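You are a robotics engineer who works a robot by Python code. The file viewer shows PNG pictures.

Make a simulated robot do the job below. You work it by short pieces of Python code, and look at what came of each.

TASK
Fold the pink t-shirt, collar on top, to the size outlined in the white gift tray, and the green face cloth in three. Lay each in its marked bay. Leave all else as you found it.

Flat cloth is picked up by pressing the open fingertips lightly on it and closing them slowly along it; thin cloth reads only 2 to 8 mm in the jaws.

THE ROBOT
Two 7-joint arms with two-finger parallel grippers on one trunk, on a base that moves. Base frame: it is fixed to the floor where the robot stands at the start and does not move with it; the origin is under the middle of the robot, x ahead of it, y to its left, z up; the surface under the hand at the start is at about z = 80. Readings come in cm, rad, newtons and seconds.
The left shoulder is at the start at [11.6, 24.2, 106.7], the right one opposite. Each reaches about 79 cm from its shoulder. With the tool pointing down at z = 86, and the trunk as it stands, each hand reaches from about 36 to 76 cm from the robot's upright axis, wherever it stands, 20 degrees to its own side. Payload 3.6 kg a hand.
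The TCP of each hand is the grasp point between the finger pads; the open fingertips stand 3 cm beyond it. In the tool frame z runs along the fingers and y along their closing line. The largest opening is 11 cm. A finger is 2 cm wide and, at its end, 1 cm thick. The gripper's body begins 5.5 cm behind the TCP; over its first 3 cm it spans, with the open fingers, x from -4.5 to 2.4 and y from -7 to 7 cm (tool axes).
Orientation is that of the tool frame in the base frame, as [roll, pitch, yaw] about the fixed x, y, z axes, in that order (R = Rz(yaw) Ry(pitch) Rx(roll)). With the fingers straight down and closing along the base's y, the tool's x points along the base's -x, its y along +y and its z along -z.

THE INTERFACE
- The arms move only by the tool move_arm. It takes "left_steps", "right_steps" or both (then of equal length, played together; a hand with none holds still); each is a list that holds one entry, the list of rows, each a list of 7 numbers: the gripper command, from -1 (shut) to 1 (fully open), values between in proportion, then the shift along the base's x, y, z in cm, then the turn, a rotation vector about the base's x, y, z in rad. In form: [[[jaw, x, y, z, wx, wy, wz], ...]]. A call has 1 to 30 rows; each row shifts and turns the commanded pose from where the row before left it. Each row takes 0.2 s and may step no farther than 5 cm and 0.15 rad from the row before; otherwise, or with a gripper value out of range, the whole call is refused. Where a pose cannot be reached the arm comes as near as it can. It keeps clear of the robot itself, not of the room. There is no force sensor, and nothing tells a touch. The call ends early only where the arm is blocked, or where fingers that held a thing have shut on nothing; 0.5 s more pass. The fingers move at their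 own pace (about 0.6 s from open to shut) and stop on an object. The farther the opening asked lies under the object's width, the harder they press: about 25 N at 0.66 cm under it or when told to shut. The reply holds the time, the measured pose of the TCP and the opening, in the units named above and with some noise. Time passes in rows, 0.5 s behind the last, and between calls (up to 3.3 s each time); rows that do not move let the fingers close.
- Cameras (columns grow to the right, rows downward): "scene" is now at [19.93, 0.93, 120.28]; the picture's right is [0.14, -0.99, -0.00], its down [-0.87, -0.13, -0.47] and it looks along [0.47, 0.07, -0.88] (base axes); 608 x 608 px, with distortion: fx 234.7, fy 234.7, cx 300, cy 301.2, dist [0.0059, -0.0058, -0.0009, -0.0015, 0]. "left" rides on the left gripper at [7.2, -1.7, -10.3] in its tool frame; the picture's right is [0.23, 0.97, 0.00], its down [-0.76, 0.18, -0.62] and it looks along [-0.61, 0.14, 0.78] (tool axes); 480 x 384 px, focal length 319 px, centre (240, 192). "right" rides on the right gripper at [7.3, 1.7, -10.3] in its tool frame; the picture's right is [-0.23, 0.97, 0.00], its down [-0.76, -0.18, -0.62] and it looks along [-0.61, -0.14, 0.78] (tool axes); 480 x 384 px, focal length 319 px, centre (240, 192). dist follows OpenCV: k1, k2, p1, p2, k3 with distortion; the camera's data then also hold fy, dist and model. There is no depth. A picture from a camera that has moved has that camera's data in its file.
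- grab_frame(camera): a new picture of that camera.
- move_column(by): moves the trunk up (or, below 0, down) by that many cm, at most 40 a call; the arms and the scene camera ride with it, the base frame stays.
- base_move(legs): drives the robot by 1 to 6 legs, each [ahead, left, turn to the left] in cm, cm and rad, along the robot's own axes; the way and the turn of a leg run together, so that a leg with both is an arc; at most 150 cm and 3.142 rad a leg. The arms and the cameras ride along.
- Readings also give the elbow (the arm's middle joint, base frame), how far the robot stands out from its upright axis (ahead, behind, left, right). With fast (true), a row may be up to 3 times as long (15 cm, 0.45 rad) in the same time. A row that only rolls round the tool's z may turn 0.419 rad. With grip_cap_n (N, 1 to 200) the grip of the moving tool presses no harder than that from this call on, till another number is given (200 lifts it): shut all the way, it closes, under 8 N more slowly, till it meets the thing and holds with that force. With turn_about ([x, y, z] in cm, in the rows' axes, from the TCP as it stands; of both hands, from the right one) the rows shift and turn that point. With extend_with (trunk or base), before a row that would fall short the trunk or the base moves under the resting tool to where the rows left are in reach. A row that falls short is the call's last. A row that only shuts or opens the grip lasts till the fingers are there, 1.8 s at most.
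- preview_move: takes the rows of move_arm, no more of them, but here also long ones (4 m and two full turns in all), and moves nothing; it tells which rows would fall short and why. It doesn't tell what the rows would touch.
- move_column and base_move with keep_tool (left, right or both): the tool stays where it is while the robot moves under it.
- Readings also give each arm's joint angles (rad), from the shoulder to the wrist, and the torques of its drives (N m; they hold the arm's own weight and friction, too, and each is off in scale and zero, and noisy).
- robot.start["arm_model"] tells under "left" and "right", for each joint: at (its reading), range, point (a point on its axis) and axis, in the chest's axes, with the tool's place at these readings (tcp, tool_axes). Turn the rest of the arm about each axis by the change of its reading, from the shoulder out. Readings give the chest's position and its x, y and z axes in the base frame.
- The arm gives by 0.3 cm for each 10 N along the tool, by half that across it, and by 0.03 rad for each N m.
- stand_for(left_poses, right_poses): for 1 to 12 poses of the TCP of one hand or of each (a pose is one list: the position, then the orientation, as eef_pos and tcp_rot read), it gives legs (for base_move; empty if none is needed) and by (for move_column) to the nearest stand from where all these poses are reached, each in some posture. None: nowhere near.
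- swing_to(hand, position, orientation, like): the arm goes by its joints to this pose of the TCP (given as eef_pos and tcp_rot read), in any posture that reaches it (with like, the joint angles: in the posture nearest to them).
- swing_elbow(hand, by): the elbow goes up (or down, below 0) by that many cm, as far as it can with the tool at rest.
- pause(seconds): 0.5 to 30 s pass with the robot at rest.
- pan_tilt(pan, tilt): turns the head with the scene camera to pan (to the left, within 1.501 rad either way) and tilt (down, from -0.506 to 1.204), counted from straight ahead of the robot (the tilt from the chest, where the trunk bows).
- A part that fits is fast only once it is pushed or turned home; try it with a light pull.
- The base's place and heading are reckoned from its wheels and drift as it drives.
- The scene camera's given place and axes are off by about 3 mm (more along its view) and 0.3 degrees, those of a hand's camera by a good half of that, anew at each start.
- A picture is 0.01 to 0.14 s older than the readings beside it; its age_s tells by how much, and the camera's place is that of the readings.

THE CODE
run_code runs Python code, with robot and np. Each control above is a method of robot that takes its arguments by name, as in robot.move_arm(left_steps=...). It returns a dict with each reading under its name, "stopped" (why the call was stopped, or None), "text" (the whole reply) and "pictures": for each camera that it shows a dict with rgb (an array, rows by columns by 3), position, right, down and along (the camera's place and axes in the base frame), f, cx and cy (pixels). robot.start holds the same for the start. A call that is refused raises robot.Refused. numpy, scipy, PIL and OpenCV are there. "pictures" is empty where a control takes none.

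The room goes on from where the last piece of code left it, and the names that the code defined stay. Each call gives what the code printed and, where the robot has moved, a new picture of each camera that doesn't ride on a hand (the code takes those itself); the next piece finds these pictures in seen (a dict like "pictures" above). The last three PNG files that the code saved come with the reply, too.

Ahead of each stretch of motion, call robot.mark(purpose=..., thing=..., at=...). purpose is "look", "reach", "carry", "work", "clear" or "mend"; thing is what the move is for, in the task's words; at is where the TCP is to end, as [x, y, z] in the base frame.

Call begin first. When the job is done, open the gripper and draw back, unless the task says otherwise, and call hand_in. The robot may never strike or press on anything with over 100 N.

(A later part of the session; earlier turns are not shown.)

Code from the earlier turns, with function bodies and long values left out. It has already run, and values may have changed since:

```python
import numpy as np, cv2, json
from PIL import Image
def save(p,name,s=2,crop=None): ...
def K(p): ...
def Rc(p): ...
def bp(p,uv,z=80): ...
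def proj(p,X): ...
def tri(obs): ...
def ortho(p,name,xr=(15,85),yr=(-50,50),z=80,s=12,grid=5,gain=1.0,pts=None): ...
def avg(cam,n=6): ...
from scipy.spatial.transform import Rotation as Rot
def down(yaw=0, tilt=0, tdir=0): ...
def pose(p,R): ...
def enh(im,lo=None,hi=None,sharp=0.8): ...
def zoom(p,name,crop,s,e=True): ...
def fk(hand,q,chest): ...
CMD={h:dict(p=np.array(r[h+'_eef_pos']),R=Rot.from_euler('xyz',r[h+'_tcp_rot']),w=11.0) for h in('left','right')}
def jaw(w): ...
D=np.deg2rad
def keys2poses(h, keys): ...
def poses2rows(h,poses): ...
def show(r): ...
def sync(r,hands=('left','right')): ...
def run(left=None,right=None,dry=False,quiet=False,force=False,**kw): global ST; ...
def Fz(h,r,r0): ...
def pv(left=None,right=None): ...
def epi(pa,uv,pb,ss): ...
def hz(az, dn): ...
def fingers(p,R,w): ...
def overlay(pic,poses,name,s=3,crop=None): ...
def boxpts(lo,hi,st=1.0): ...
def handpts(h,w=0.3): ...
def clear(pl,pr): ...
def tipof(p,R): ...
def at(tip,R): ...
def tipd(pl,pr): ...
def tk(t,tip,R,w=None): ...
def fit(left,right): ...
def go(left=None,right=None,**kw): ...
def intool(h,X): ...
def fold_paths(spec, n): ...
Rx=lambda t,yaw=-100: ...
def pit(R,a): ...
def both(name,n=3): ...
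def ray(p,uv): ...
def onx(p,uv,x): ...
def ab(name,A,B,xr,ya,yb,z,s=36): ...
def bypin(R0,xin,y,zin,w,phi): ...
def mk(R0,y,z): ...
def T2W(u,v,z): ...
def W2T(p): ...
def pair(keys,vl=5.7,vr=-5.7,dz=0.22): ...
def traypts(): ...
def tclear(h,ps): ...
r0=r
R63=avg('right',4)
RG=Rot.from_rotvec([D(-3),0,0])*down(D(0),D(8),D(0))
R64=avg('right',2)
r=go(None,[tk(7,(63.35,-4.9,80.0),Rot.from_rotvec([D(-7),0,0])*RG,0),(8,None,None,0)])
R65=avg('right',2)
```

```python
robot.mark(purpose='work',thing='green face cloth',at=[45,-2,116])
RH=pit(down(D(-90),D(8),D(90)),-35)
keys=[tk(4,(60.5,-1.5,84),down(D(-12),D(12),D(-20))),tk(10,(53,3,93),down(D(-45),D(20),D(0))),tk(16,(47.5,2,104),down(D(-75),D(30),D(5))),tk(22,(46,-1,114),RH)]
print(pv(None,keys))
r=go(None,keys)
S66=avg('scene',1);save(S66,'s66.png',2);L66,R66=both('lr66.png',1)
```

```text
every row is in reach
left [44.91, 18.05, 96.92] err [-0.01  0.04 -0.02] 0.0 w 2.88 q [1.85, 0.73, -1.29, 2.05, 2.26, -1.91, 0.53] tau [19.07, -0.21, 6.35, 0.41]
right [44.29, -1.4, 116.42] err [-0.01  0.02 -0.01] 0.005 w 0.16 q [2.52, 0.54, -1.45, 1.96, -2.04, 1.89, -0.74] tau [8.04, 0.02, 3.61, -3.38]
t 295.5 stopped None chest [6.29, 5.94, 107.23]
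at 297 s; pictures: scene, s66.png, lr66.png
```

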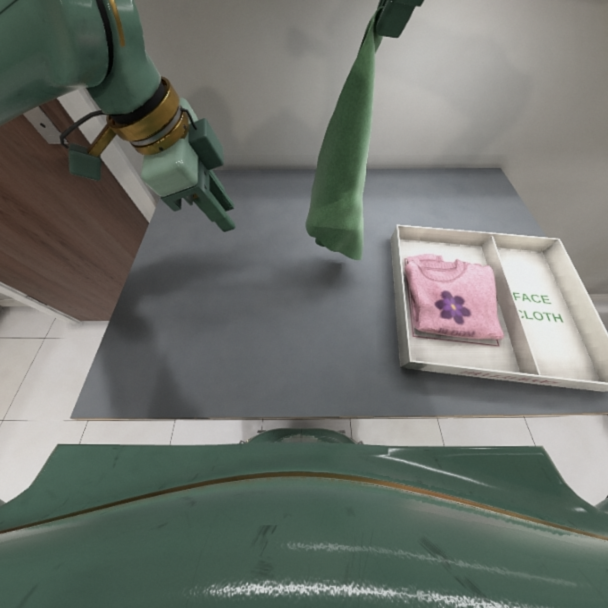

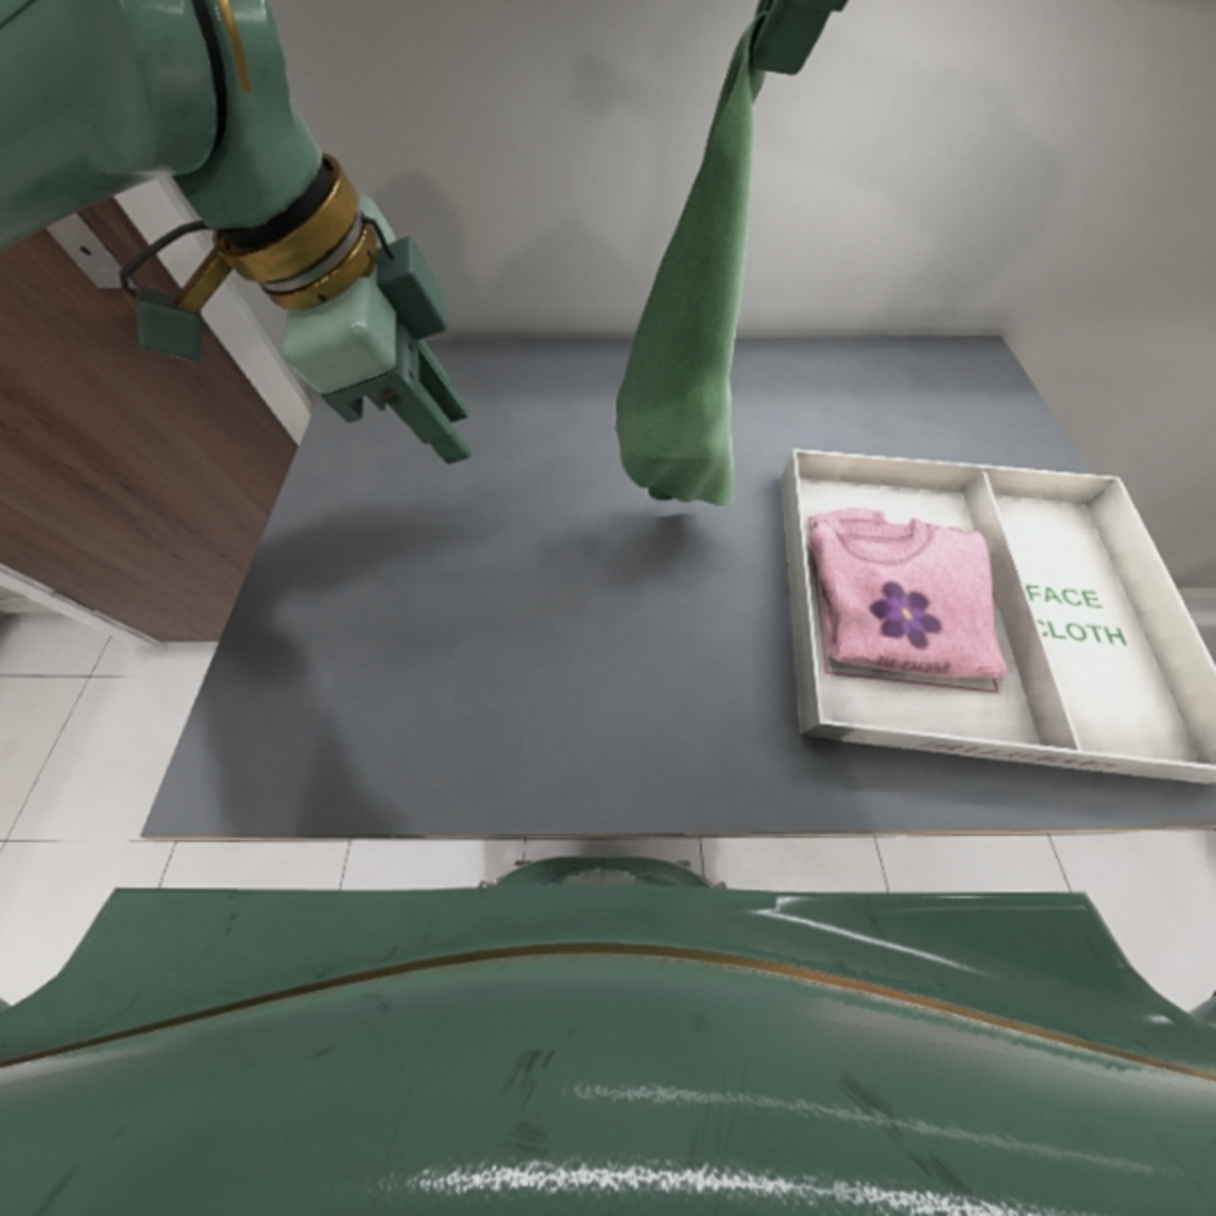

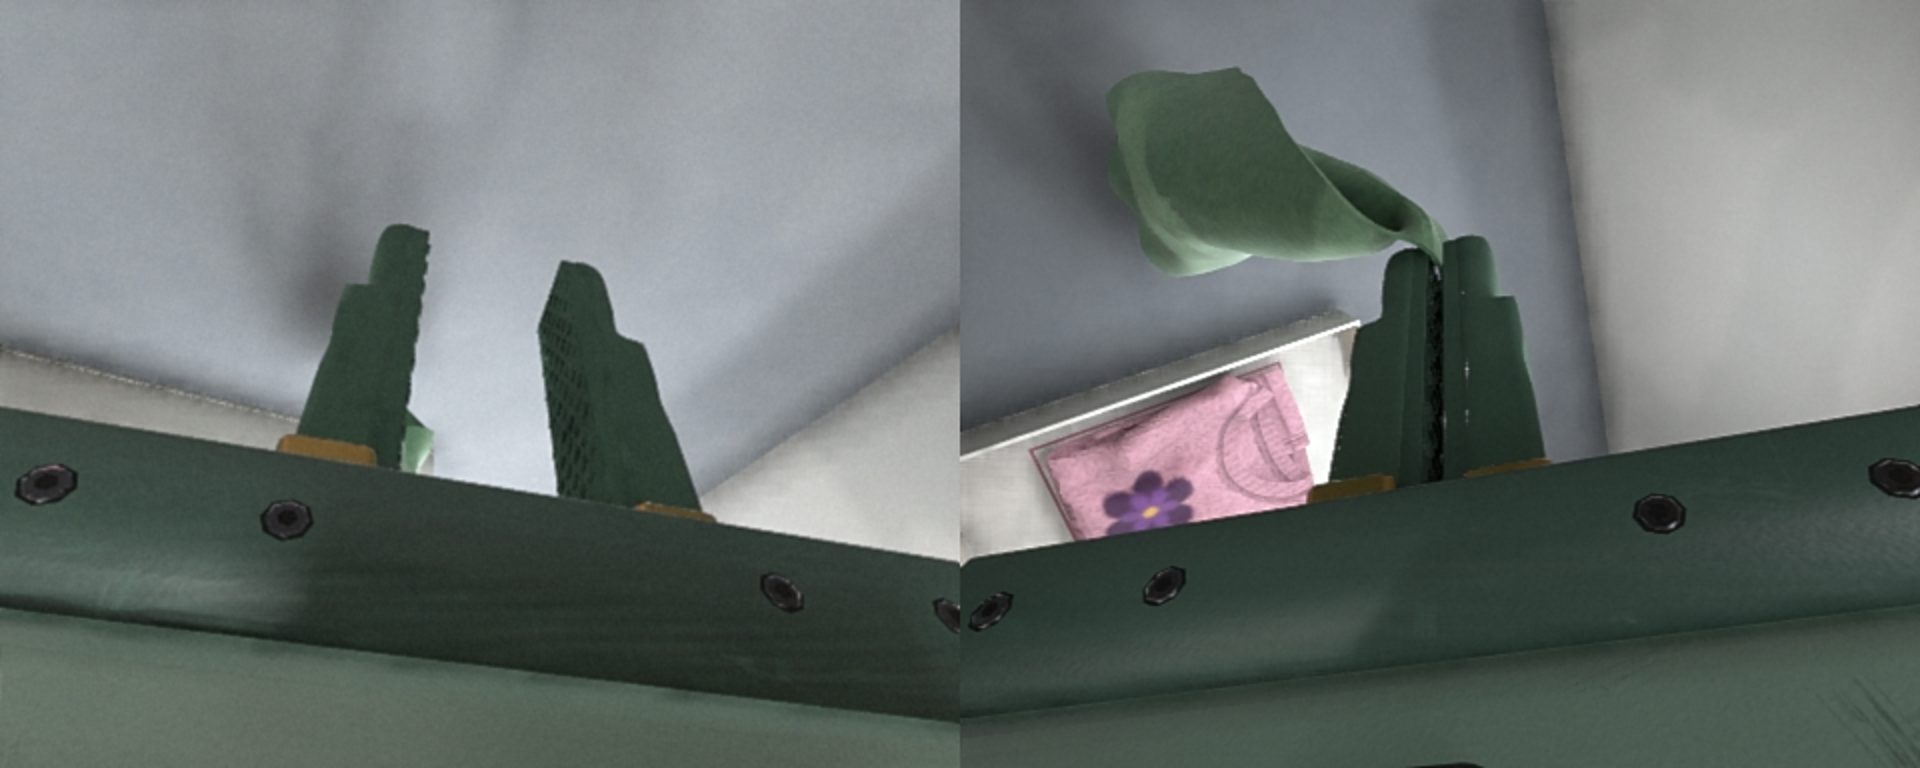

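```python
S67=avg('scene',3);L67=avg('left',3);R67=avg('right',3)
zoom(R67,'zr67.png',(50,10,260,160),5);zoom(S67,'z67.png',(280,0,420,280),4)
g=tipof(CMD['right']['p'],CMD['right']['R'])
for z in (94,92,90,88,86): 
    X=bp(R67,(139.5,34),z);print(z,X.round(1),np.linalg.norm(X-g).round(1),proj(S67,X).round(0),proj(L67,X).round(0))
print(tri([(R67,(100,136)),(S67,(362,250))]))
```

```text
94 [49.2  4.  94. ] 20.9 [312. 201.] [222. 261.]
92 [49.8  4.  92. ] 22.9 [311. 208.] [229. 241.]
90 [50.5  4.  90. ] 24.9 [311. 215.] [235. 222.]
88 [51.1  4.  88. ] 27.0 [311. 221.] [240. 205.]
86 [51.7  3.9 86. ] 29.0 [310. 227.] [245. 190.]
(array([42.60312653, -4.35056786, 89.64657259]), [0.07, 0.07])
at 300 s; pictures: zr67.png, z67.png
```

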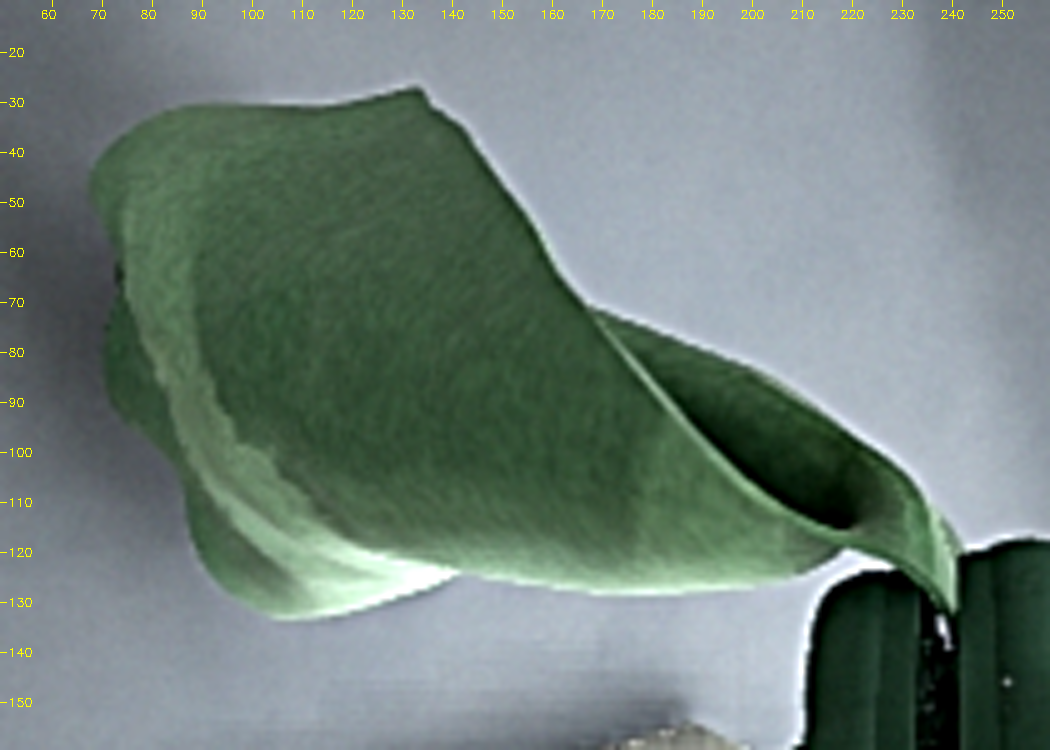

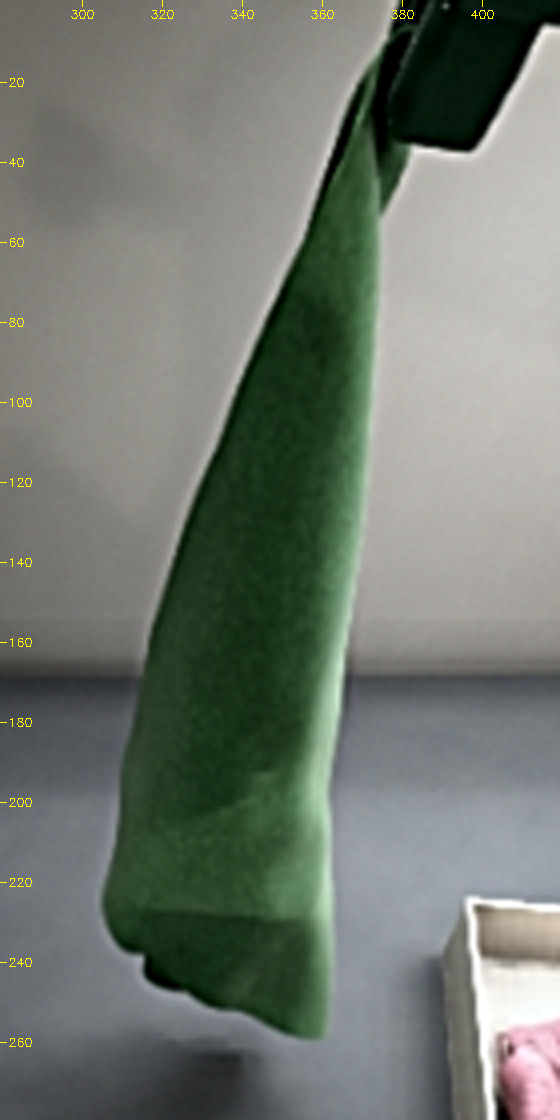

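```python
RH=down(D(-8),D(35),D(0))
RLh=down(D(-90),D(78),D(-90))
kl=[tk(15,(42,13,94.5),RLh,4)]
kr=[tk(13,(48,-1.5,116),RH)]
robot.mark(purpose='reach',thing='green face cloth',at=at((42.5,2,94.5),RLh).tolist())
pl,pr=fit(kl,kr);print(clear(pl,pr),pv(kl,kr),min((p[1].apply(handpts('left',p[2]))+p[0])[:,2].min() for p in pl))
r=run(pl,pr)
```

```text
[13.  14.  15.2 16.5 17.8 18.9 19.7 20.8 21.6 22.3 22.9 23.6 24.1 23.9
 23.8] every row is in reach 86.62043463669927
left [42.03, 15.98, 95.11] err [ 0.03  0.05 -0.01] 0.002 w 4.08 q [0.88, 0.91, -0.64, 2.1, 2.4, -1.03, -0.67] tau [14.34, 4.65, 5.84, 3.01]
right [46.28, -1.47, 118.38] err [ 0.    0.03 -0.08] 0.007 w 0.16 q [2.72, 0.44, -1.68, 1.79, -1.92, 1.84, -2.24] tau [7.78, 0.58, 3.47, -3.57]
t 303.7 stopped None chest [6.29, 5.96, 107.24]
at 304 s; pictures: scene
```

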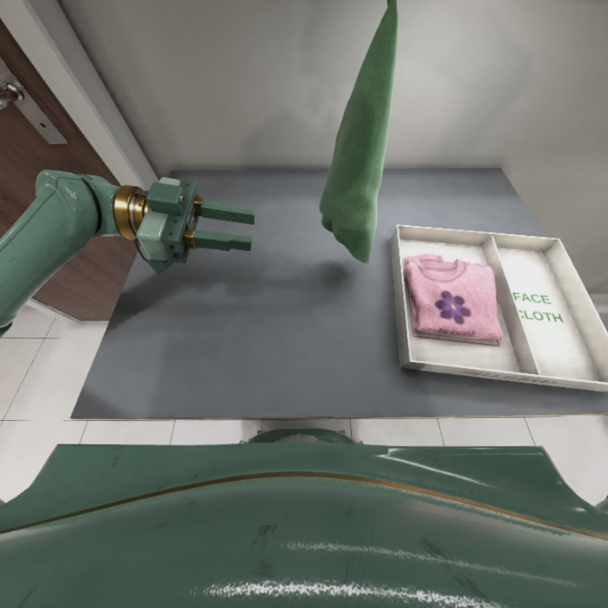

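```python
S68=avg('scene',1);L68,R68=both('lr68.png',1);zoom(S68,'z68.png',(260,0,420,280),4)
```

```text
at 305 s; pictures: lr68.png, z68.png
```

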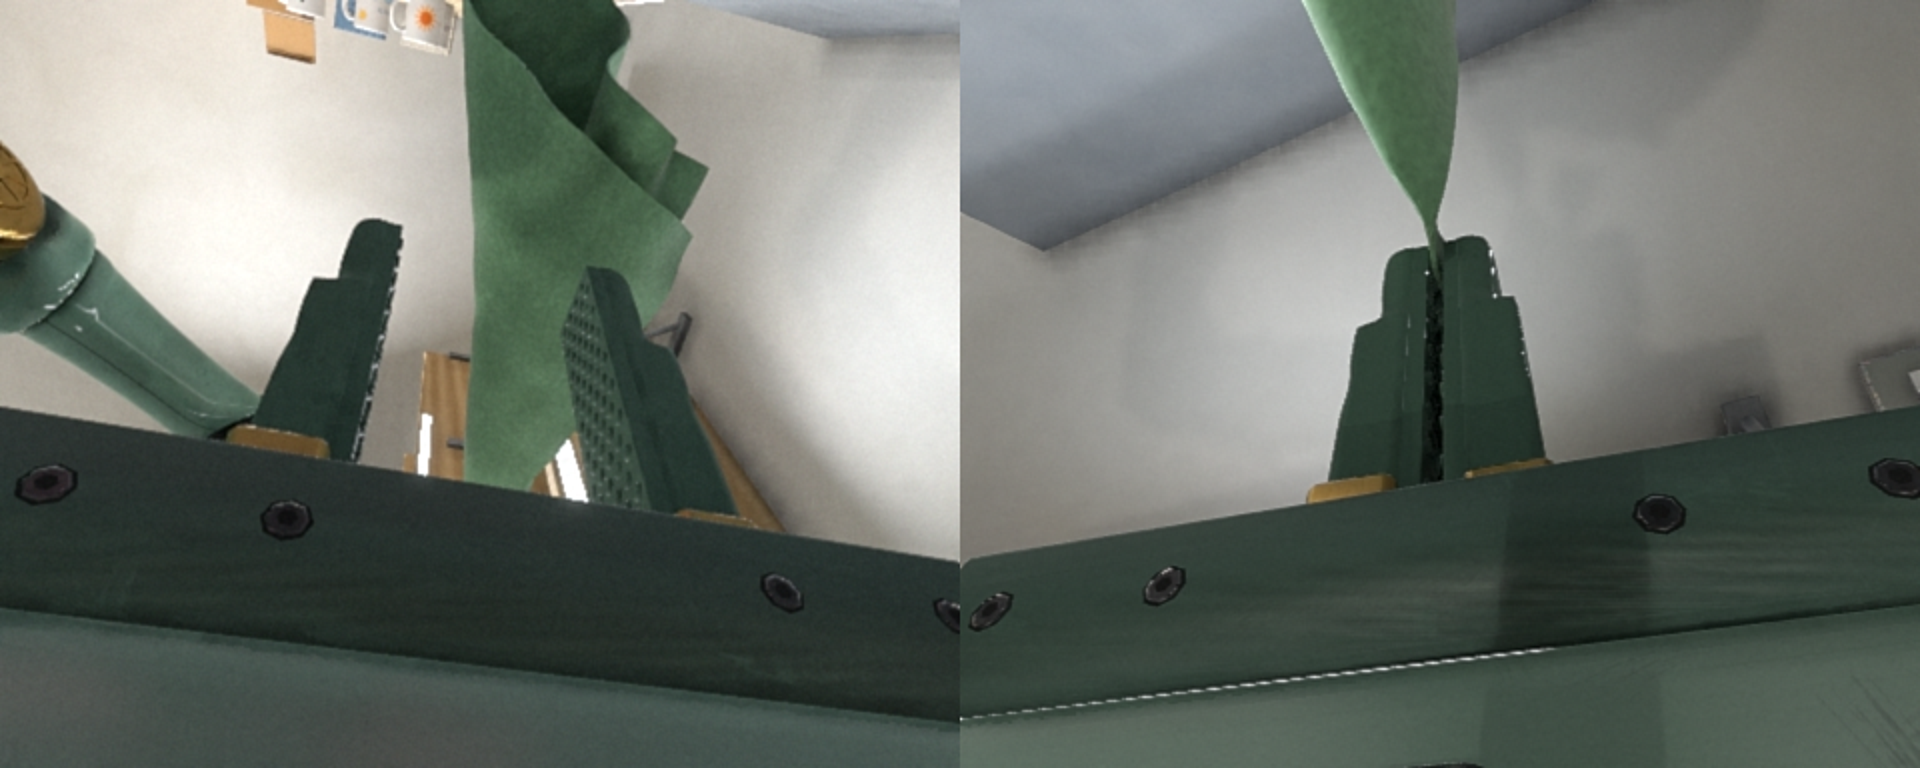

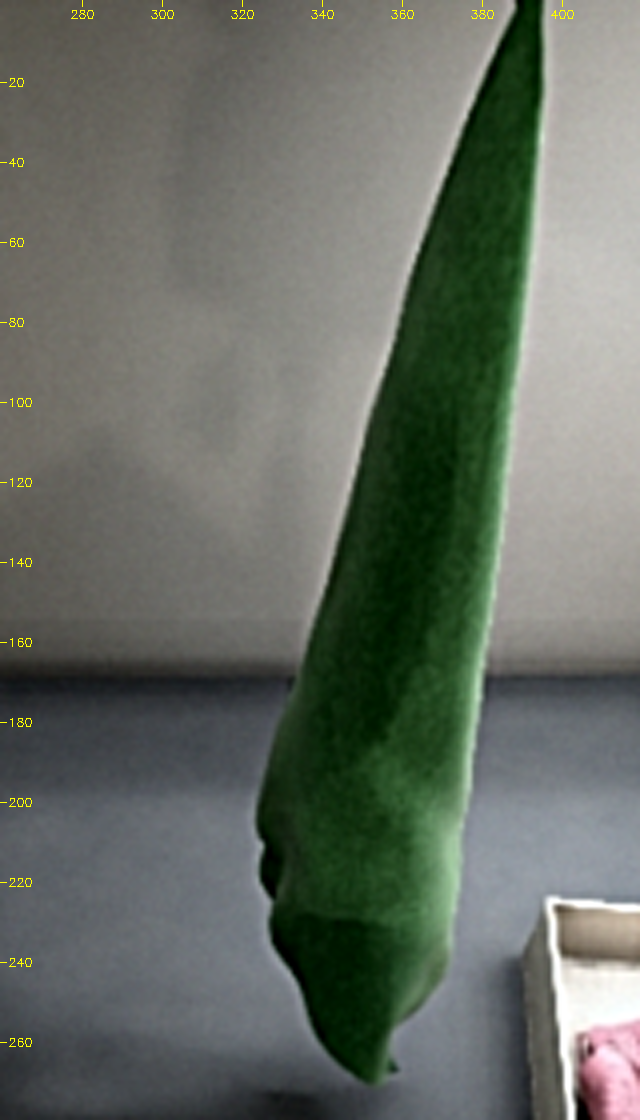

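```python
ims=[];ts=[]
for i in range(6):
    rr=robot.grab_frame(camera='left');p=rr['pictures']['left'];ts.append(rr['t']);ims.append(p['rgb'][0:260,180:420])
print(ts)
Image.fromarray(np.vstack([np.hstack(ims[:3]),np.hstack(ims[3:])])).resize((1440,1040),Image.BICUBIC).save('seq.png')
```

```text
Traceback (most recent call last):
  File "code133", line 3, in <module>
    rr=robot.grab_frame(camera='left');p=rr['pictures']['left'];ts.append(rr['t']);ims.append(p['rgb'][0:260,180:420])
                                                                          ~~^^^^^
KeyError: 't'
at 307 s; pictures: none, as the robot has not moved
```

```python
ims=[]
for i in range(6):
    p=robot.grab_frame(camera='left')['pictures']['left'];ims.append(p['rgb'][0:260,180:420])
Image.fromarray(np.vstack([np.hstack(ims[:3]),np.hstack(ims[3:])])).resize((1440,1040),Image.BICUBIC).save('seq.png')
S69=avg('scene',1);zoom(S69,'z69.png',(280,140,420,290),6)
```

```text
at 307 s; pictures: seq.png, z69.png
```

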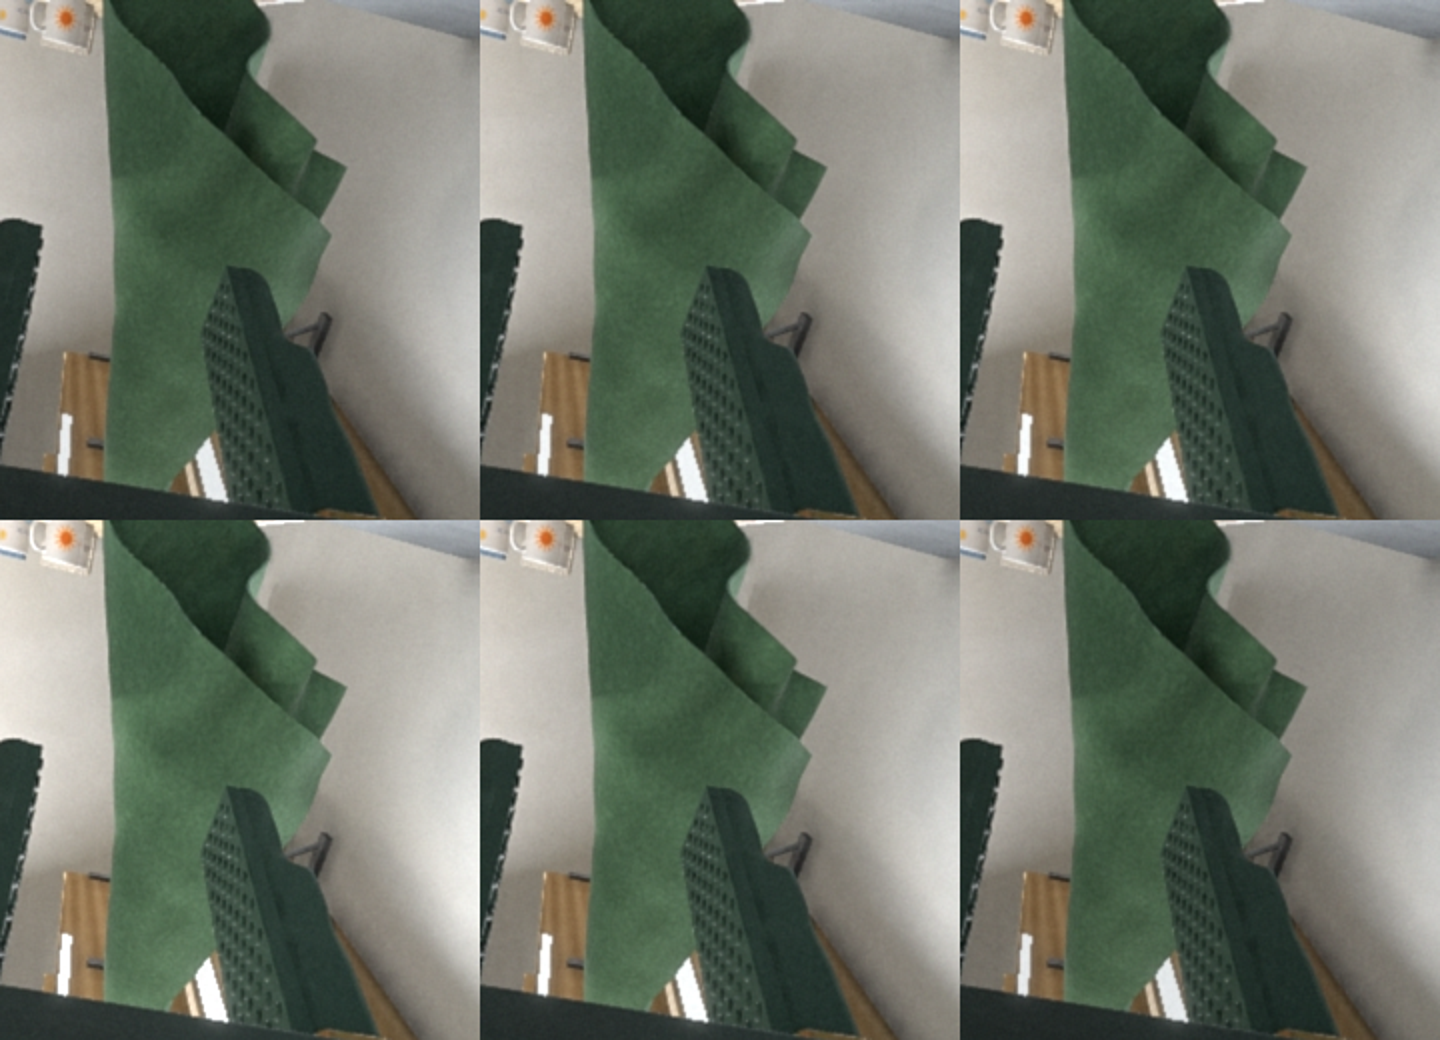

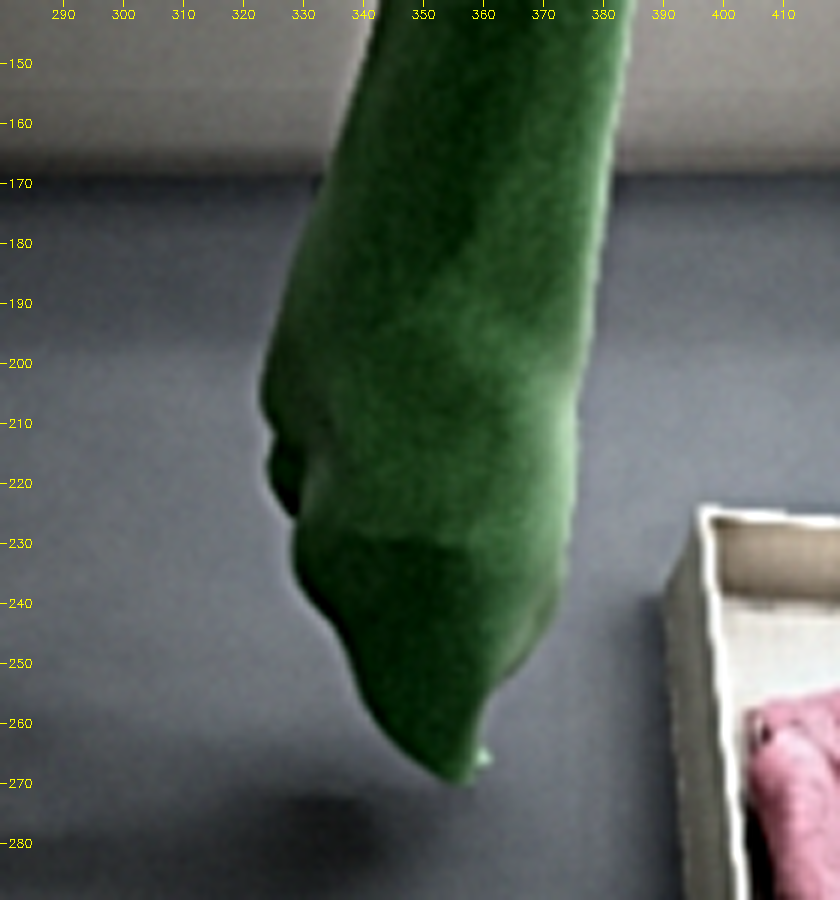

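```python
L69=avg('left',3)
for y in (0,1.5,3):
    d=ray(L69,(345,118))[0];o=np.array(L69['position']);X=o+d*(y-o[1])/d[1];print(X.round(1),proj(S69,X).round(0),np.linalg.norm(X-tipof(CMD['right']['p'],CMD['right']['R'])).round(1))
for a,t in [(50,35),(65,45),(80,50),(90,60)]:
    print(a,t,pv(None,[tk(12,(44,-1,116),down(D(a-8),D(t),D(a)))]))
for az in (-105,-120,-135):
    print(az,pv([tk(10,(47,6,94.5),down(D(az),D(78),D(az)))]))
```

```text
[52.2  0.  94.6] [335. 186.] 21.9
[51.6  1.5 94.3] [327. 190.] 22.2
[50.9  3.  94.1] [318. 193.] 22.6
50 35 every row is in reach
65 45 right hand would fall short: row 10, 11, 12 (row 10: joint 7 at its end (1 is at the shoulder); short by 0.2 cm and 0.052 rad; another posture of the arm reaches the last pose; with extend_with the robot looks for a place from whi
80 50 right hand would fall short: row 9, 10, 11, 12 (row 9: joint 7 at its end (1 is at the shoulder); short by 0.3 cm and 0.14 rad; another posture of the arm reaches the last pose; with extend_with the robot looks for a place from wh
90 60 right hand would fall short: row 8, 9, 10, 11, 12 (row 8: joint 7 at its end (1 is at the shoulder); short by 0.3 cm and 0.122 rad; another posture of the arm reaches the last pose; with extend_with the robot looks for a place fro
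-105 every row is in reach
-120 every row is in reach
-135 left hand would fall short: row 9, 10 (row 9: joint 5 at its end (1 is at the shoulder); short by 0.8 cm and 0.07 rad; another posture of the arm reaches the last pose; with extend_with the robot looks for a place from which the r
at 307 s; pictures: scene
```

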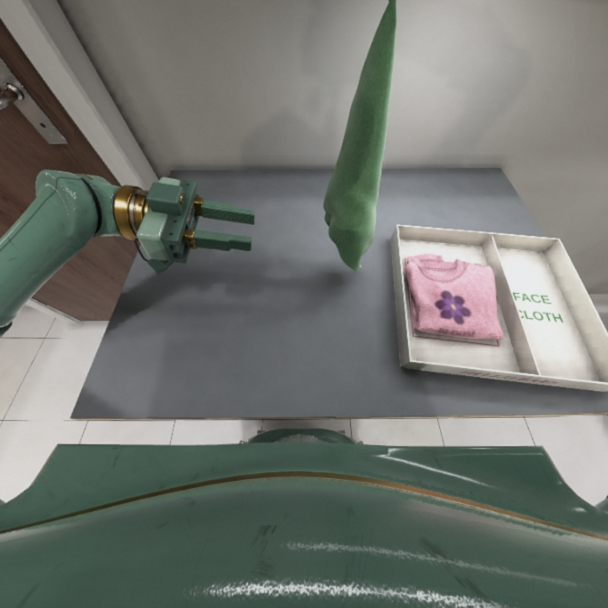

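```python
RH=down(D(47),D(38),D(55));RLh=down(D(-110),D(78),D(-110))
kl=[tk(10,(48.5,11,94.5),RLh,4)];kr=[tk(10,(45,-1,116),RH)]
r=go(kl,kr)
robot.pause(seconds=1.5)
S70=avg('scene',1);L70,R70=both('lr70.png',1);zoom(S70,'z70.png',(260,120,420,290),6)
```

```text
PREVIEW right hand would fall short: row 10 (row 10: joint 7 at its end (1 is at the shoulder); short by 0.1 cm and 0.07 rad; another posture of the arm reaches the last pose; with extend_with the robot looks for a place from which the rows are in reach)
Traceback (most recent call last):
  File "code136", line 3, in <module>
    r=go(kl,kr)
  File "code44", line 12, in go
    return run(*fit(left,right),**kw)
  File "code7", line 50, in run
    if not force: raise Exception('not in reach')
                  ^^^^^^^^^^^^^^^^^^^^^^^^^^^^^^^
Exception: not in reach
at 307 s; pictures: scene
```

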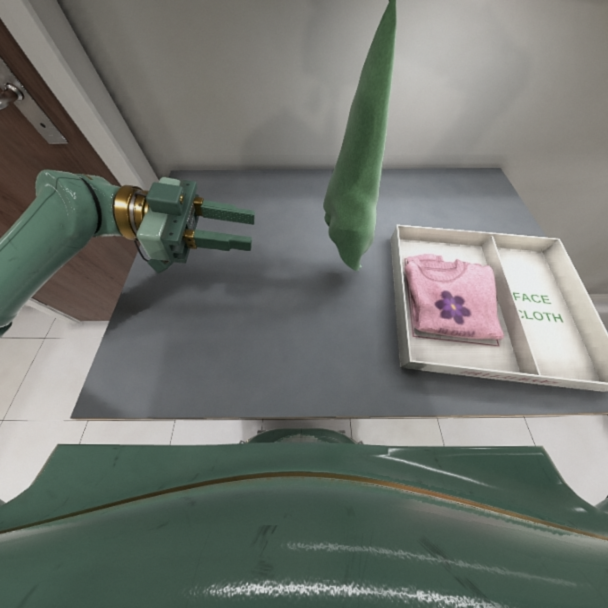

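```python
for tip in [(45,-1,116),(44,5,116),(42,9,116)]:
  for t,td in [(40,60),(50,70),(40,90)]:
    best=None
    for yaw in range(35,90,8):
        if 'every row' in pv(None,[tk(12,tip,down(D(yaw),D(t),D(td)))]): best=yaw
        else: break
    print(tip,t,td,best)
```

```text
(45, -1, 116) 40 60 43
(45, -1, 116) 50 70 43
(45, -1, 116) 40 90 35
(44, 5, 116) 40 60 51
(44, 5, 116) 50 70 51
(44, 5, 116) 40 90 35
(42, 9, 116) 40 60 59
(42, 9, 116) 50 70 59
(42, 9, 116) 40 90 43
at 307 s; pictures: scene
```

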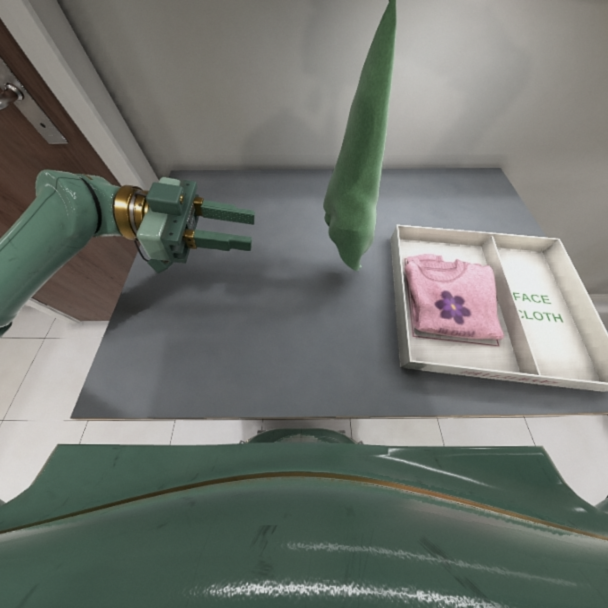

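```python
RH=down(D(49),D(38),D(57));RLh=down(D(-108),D(78),D(-108))
kl=[tk(10,(46.5,16,94.5),RLh,4)];kr=[tk(11,(43,4,116),RH)]
r=go(kl,kr)
```

```text
left [47.45, 18.78, 95.1] err [ 0.04 -0.01 -0.02] 0.008 w 4.08 q [1.13, 0.74, -0.74, 1.6, 2.84, -1.65, -0.74] tau [18.47, 3.13, 6.02, 3.22]
right [42.02, 2.41, 118.33] err [ 0.03 -0.04 -0.03] 0.007 w 0.16 q [2.46, 0.62, -1.39, 1.9, -1.6, 1.5, -2.99] tau [8.57, -2.32, 3.68, -3.06]
t 309.8 stopped None chest [6.3, 5.94, 107.23]
at 310 s; pictures: scene
```

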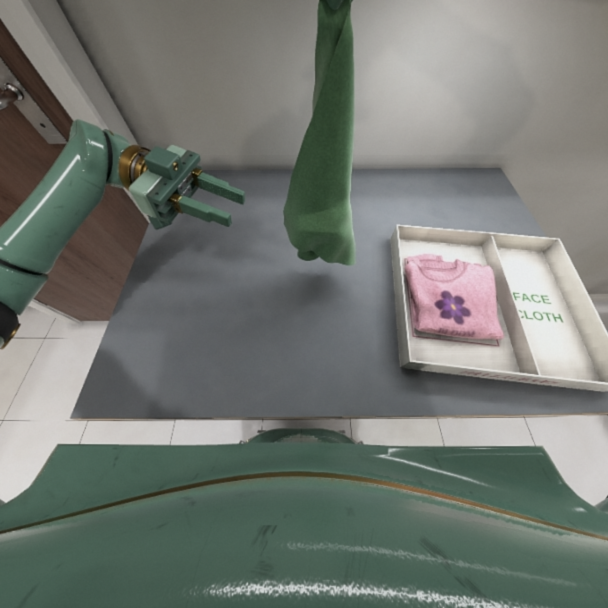

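```python
S70=avg('scene',1);L70,R70=both('lr70.png',1);zoom(S70,'z70.png',(240,120,400,300),6)
```

```text
at 310 s; pictures: lr70.png, z70.png
```

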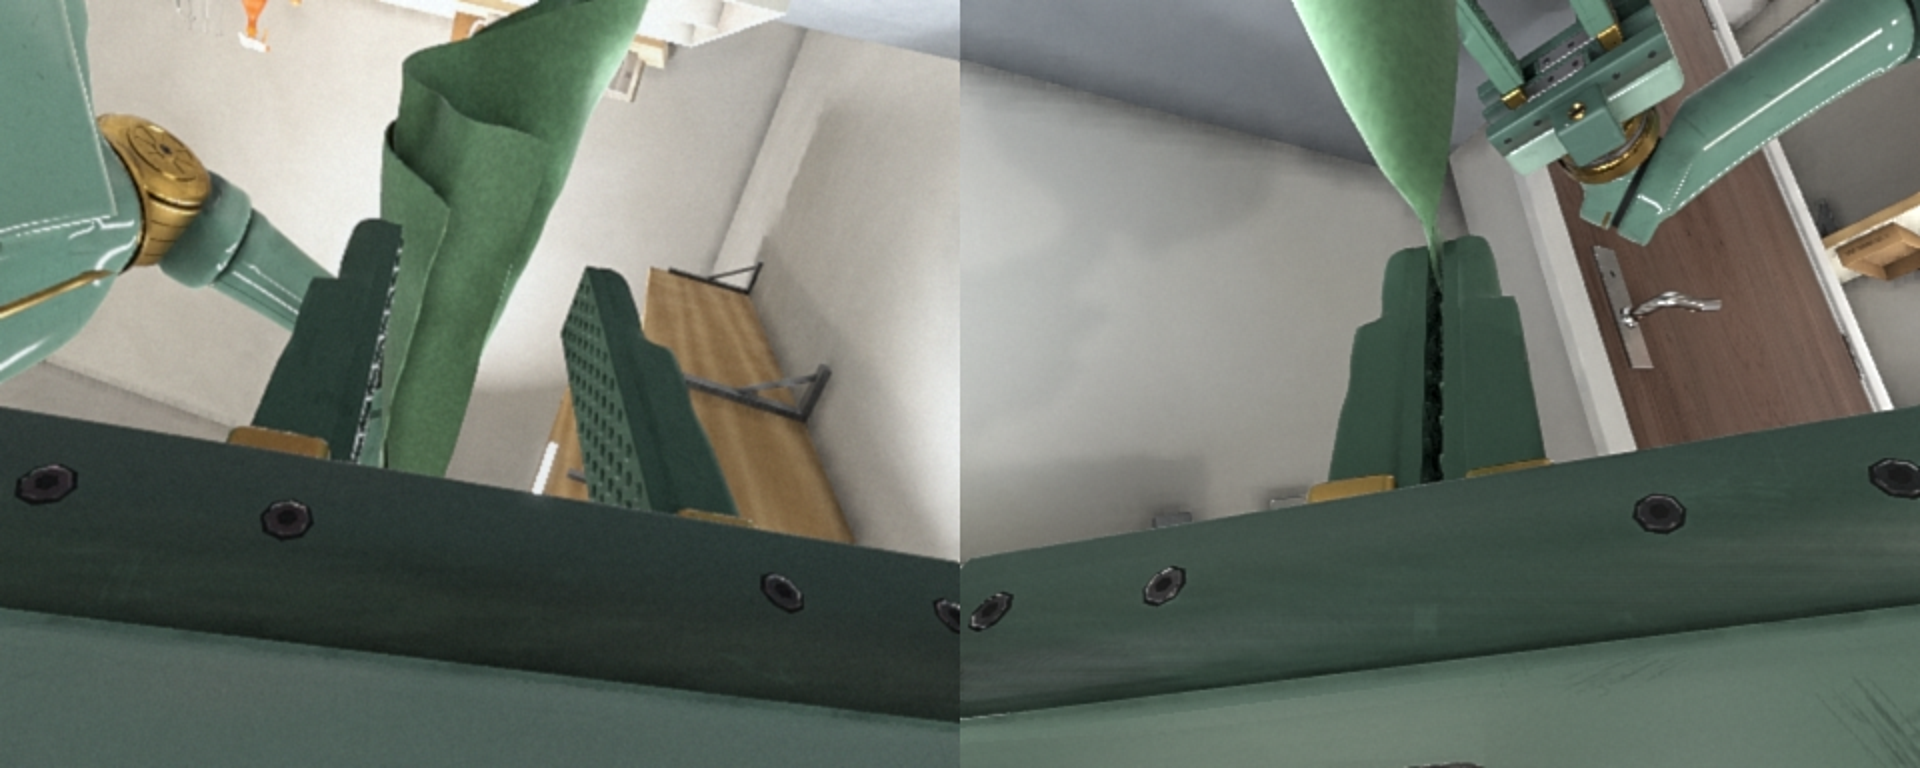

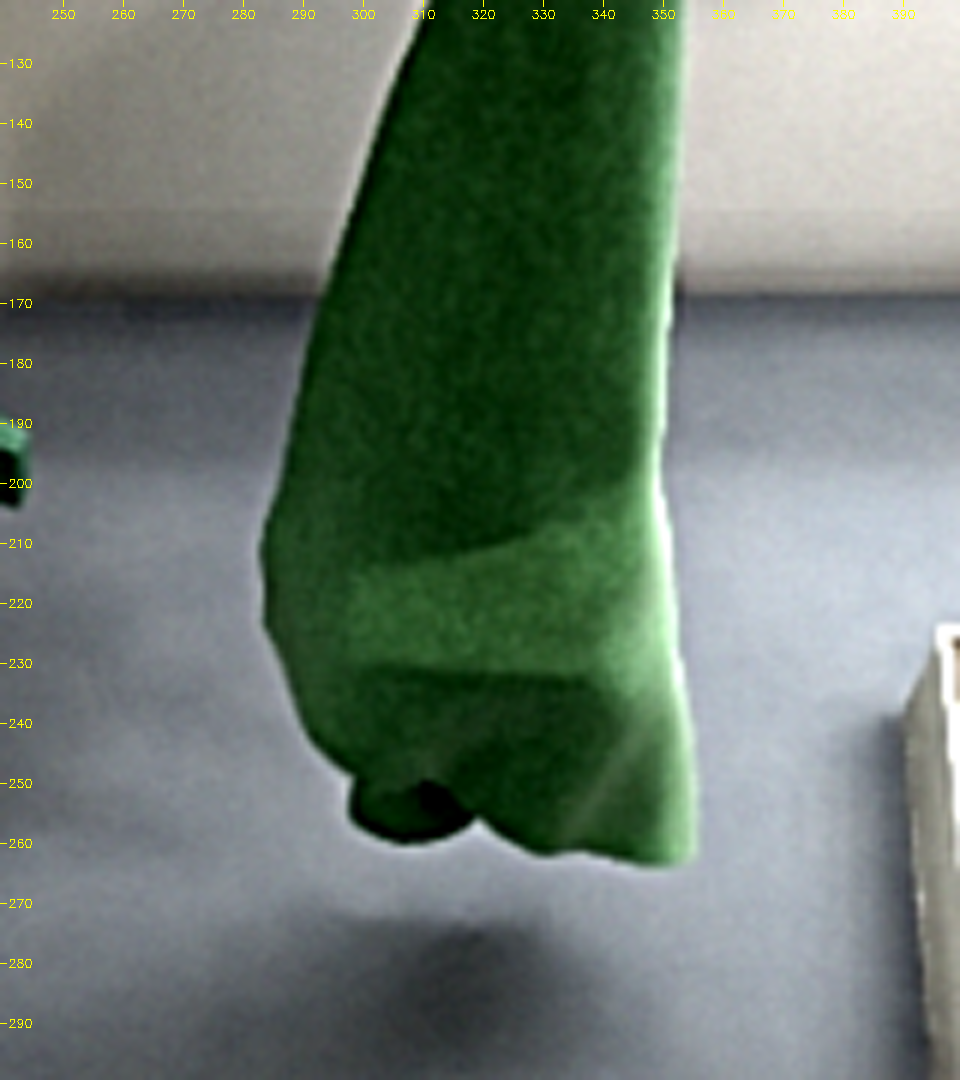

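```python
L71=avg('left',2);S71=avg('scene',2);zoom(L71,'zl71.png',(150,0,350,250),4);zoom(S71,'z71.png',(240,120,400,300),6)
g=tipof(CMD['right']['p'],CMD['right']['R'])
```

```text
at 310 s; pictures: zl71.png, z71.png
```

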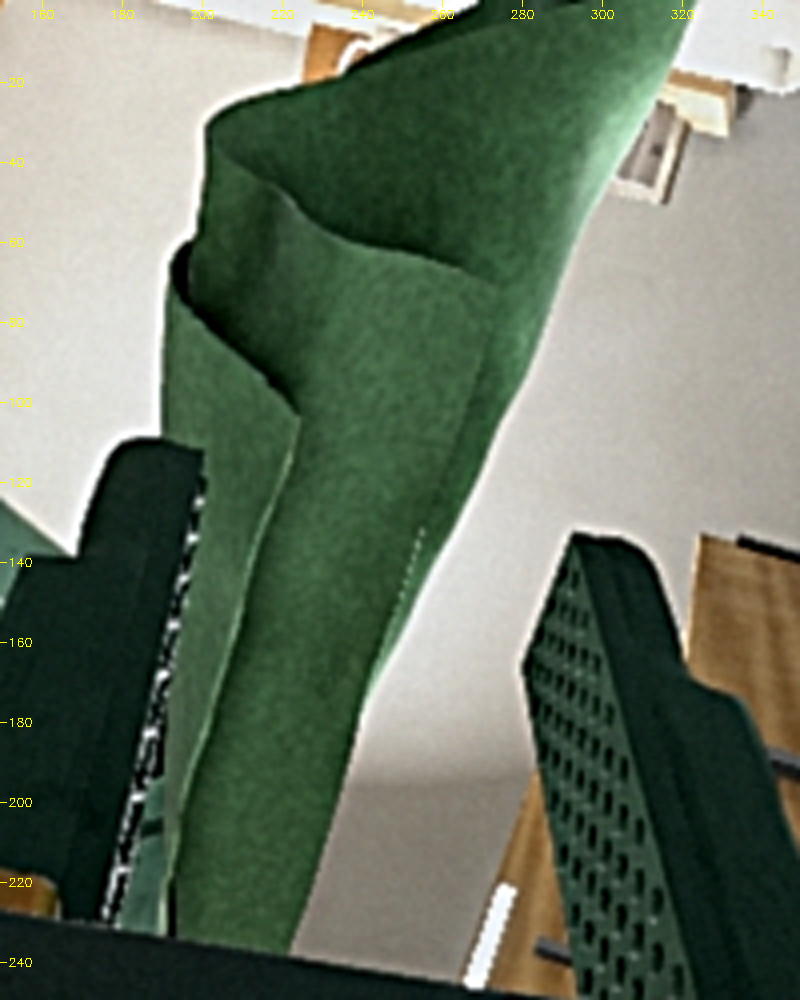

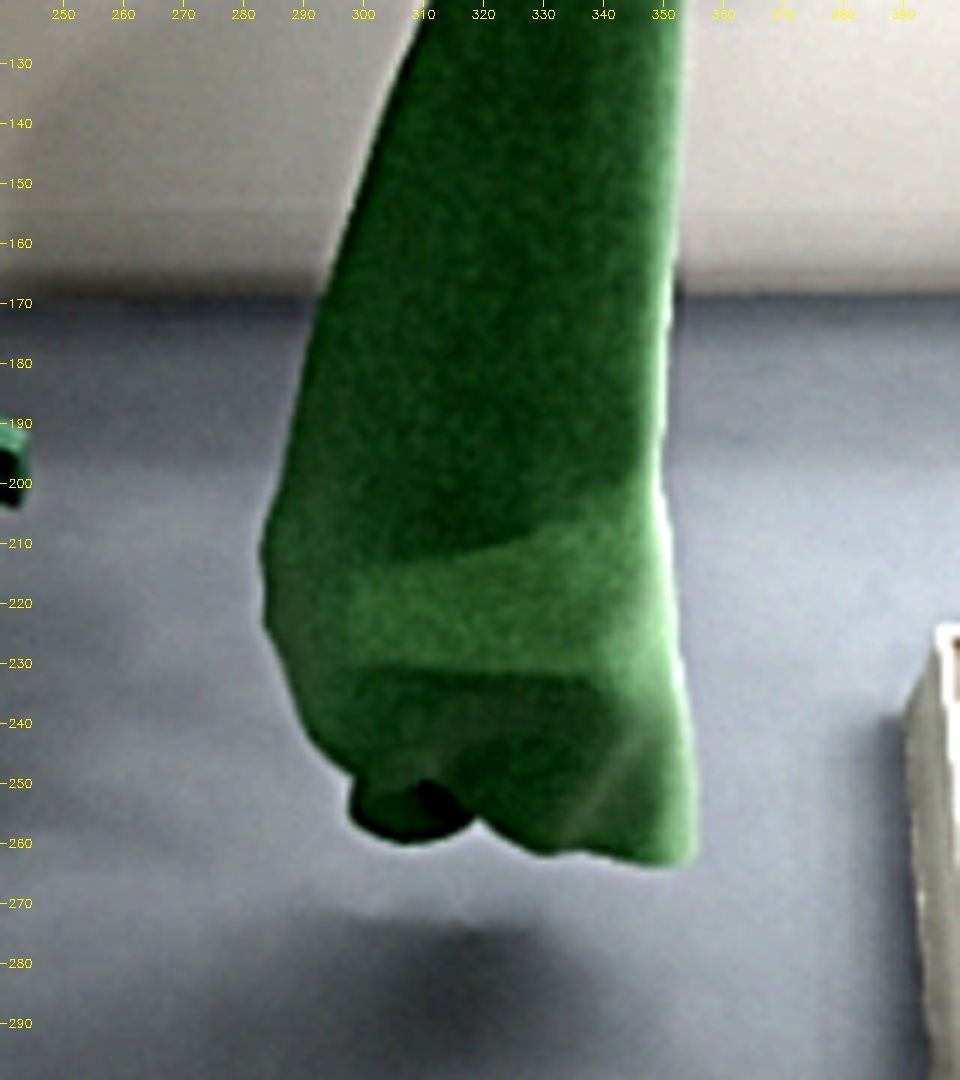

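```python
X,e=tri([(L71,(224,103)),(S71,(283,211))]);print(X.round(2),e,np.linalg.norm(X-g).round(1))
for uv in [(224,103),(215,93),(200,80),(192,70),(273,72),(240,61),(220,48),(202,30),(215,135),(207,165)]:
    d=ray(L71,uv)[0];o=np.array(L71['position'])
    print(uv,[( (o+d*(y-o[1])/d[1]).round(1).tolist(),proj(S71,o+d*(y-o[1])/d[1]).round(0).tolist()) for y in (9,7,5)])
print(intool('left',X) if 0 else CMD['left']['R'].inv().apply(X-CMD['left']['p']).round(2))
```

```text
[44.02  8.51 95.31] [0.87, 0.87] 21.2
(224, 103) [([43.6, 9.0, 94.6], [280.0, 223.0]), ([43.0, 7.0, 95.0], [293.0, 224.0]), ([42.5, 5.0, 95.4], [307.0, 224.0])]
(215, 93) [([42.8, 9.0, 94.1], [280.0, 229.0]), ([42.2, 7.0, 94.4], [293.0, 231.0]), ([41.6, 5.0, 94.8], [307.0, 232.0])]
(200, 80) [([41.6, 9.0, 93.5], [280.0, 238.0]), ([40.9, 7.0, 93.8], [293.0, 240.0]), ([40.2, 5.0, 94.2], [307.0, 243.0])]
(192, 70) [([40.9, 9.0, 93.0], [280.0, 244.0]), ([40.2, 7.0, 93.3], [293.0, 246.0]), ([39.4, 5.0, 93.6], [307.0, 249.0])]
(273, 72) [([46.3, 9.0, 91.8], [282.0, 224.0]), ([46.0, 7.0, 92.0], [294.0, 224.0]), ([45.7, 5.0, 92.1], [306.0, 225.0])]
(240, 61) [([44.1, 9.0, 91.7], [281.0, 235.0]), ([43.6, 7.0, 91.9], [294.0, 236.0]), ([43.1, 5.0, 92.0], [306.0, 238.0])]
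(220, 48) [([42.6, 9.0, 91.3], [281.0, 243.0]), ([42.0, 7.0, 91.4], [294.0, 246.0]), ([41.3, 5.0, 91.5], [306.0, 249.0])]
(202, 30) [([41.2, 9.0, 90.5], [281.0, 253.0]), ([40.4, 7.0, 90.6], [294.0, 257.0]), ([39.7, 5.0, 90.6], [306.0, 261.0])]
(215, 135) [([43.4, 9.0, 96.9], [279.0, 212.0]), ([42.8, 7.0, 97.5], [293.0, 211.0]), ([42.3, 5.0, 98.2], [307.0, 210.0])]
(207, 165) [([43.2, 9.0, 99.3], [277.0, 198.0]), ([42.7, 7.0, 100.2], [292.0, 195.0]), ([42.1, 5.0, 101.0], [308.0, 192.0])]
[-2.43 -0.04 10.55]
at 310 s; pictures: none, as the robot has not moved
```

```python
b=np.array([43.45,8.4,94.7])
RLh=down(D(-120),D(80),D(-120));f=RLh.apply([0,0,1]);n=np.array([np.cos(D(150)),np.sin(D(150)),0])
t1=b+[0,0,0.9]-1.2*f+0.6*n
print(pv([tk(6,t1,RLh,3.4),tk(9,t1+3.6*f,RLh,3.4)]))
r=go([tk(7,t1,RLh,3.4)])
L72=avg('left',2);S72=avg('scene',2);zoom(L72,'zl72.png',(140,0,380,250),4);zoom(S72,'z72.png',(240,160,400,300),6)
```

```text
every row is in reach
left [44.98, 12.34, 96.39] err [-0.02  0.06  0.06] 0.004 w 3.52 q [1.17, 0.52, -0.74, 1.57, 2.86, -1.8, -0.62] tau [20.29, 1.8, 5.29, 3.41]
right [41.97, 2.49, 118.28] err [-0.02  0.04 -0.08] 0.004 w 0.16 q [2.46, 0.61, -1.39, 1.9, -1.61, 1.5, -2.99] tau [7.98, -0.61, 3.92, -2.95]
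t 311.9 stopped None chest [6.27, 5.96, 107.27]
at 312 s; pictures: scene, zl72.png, z72.png
```

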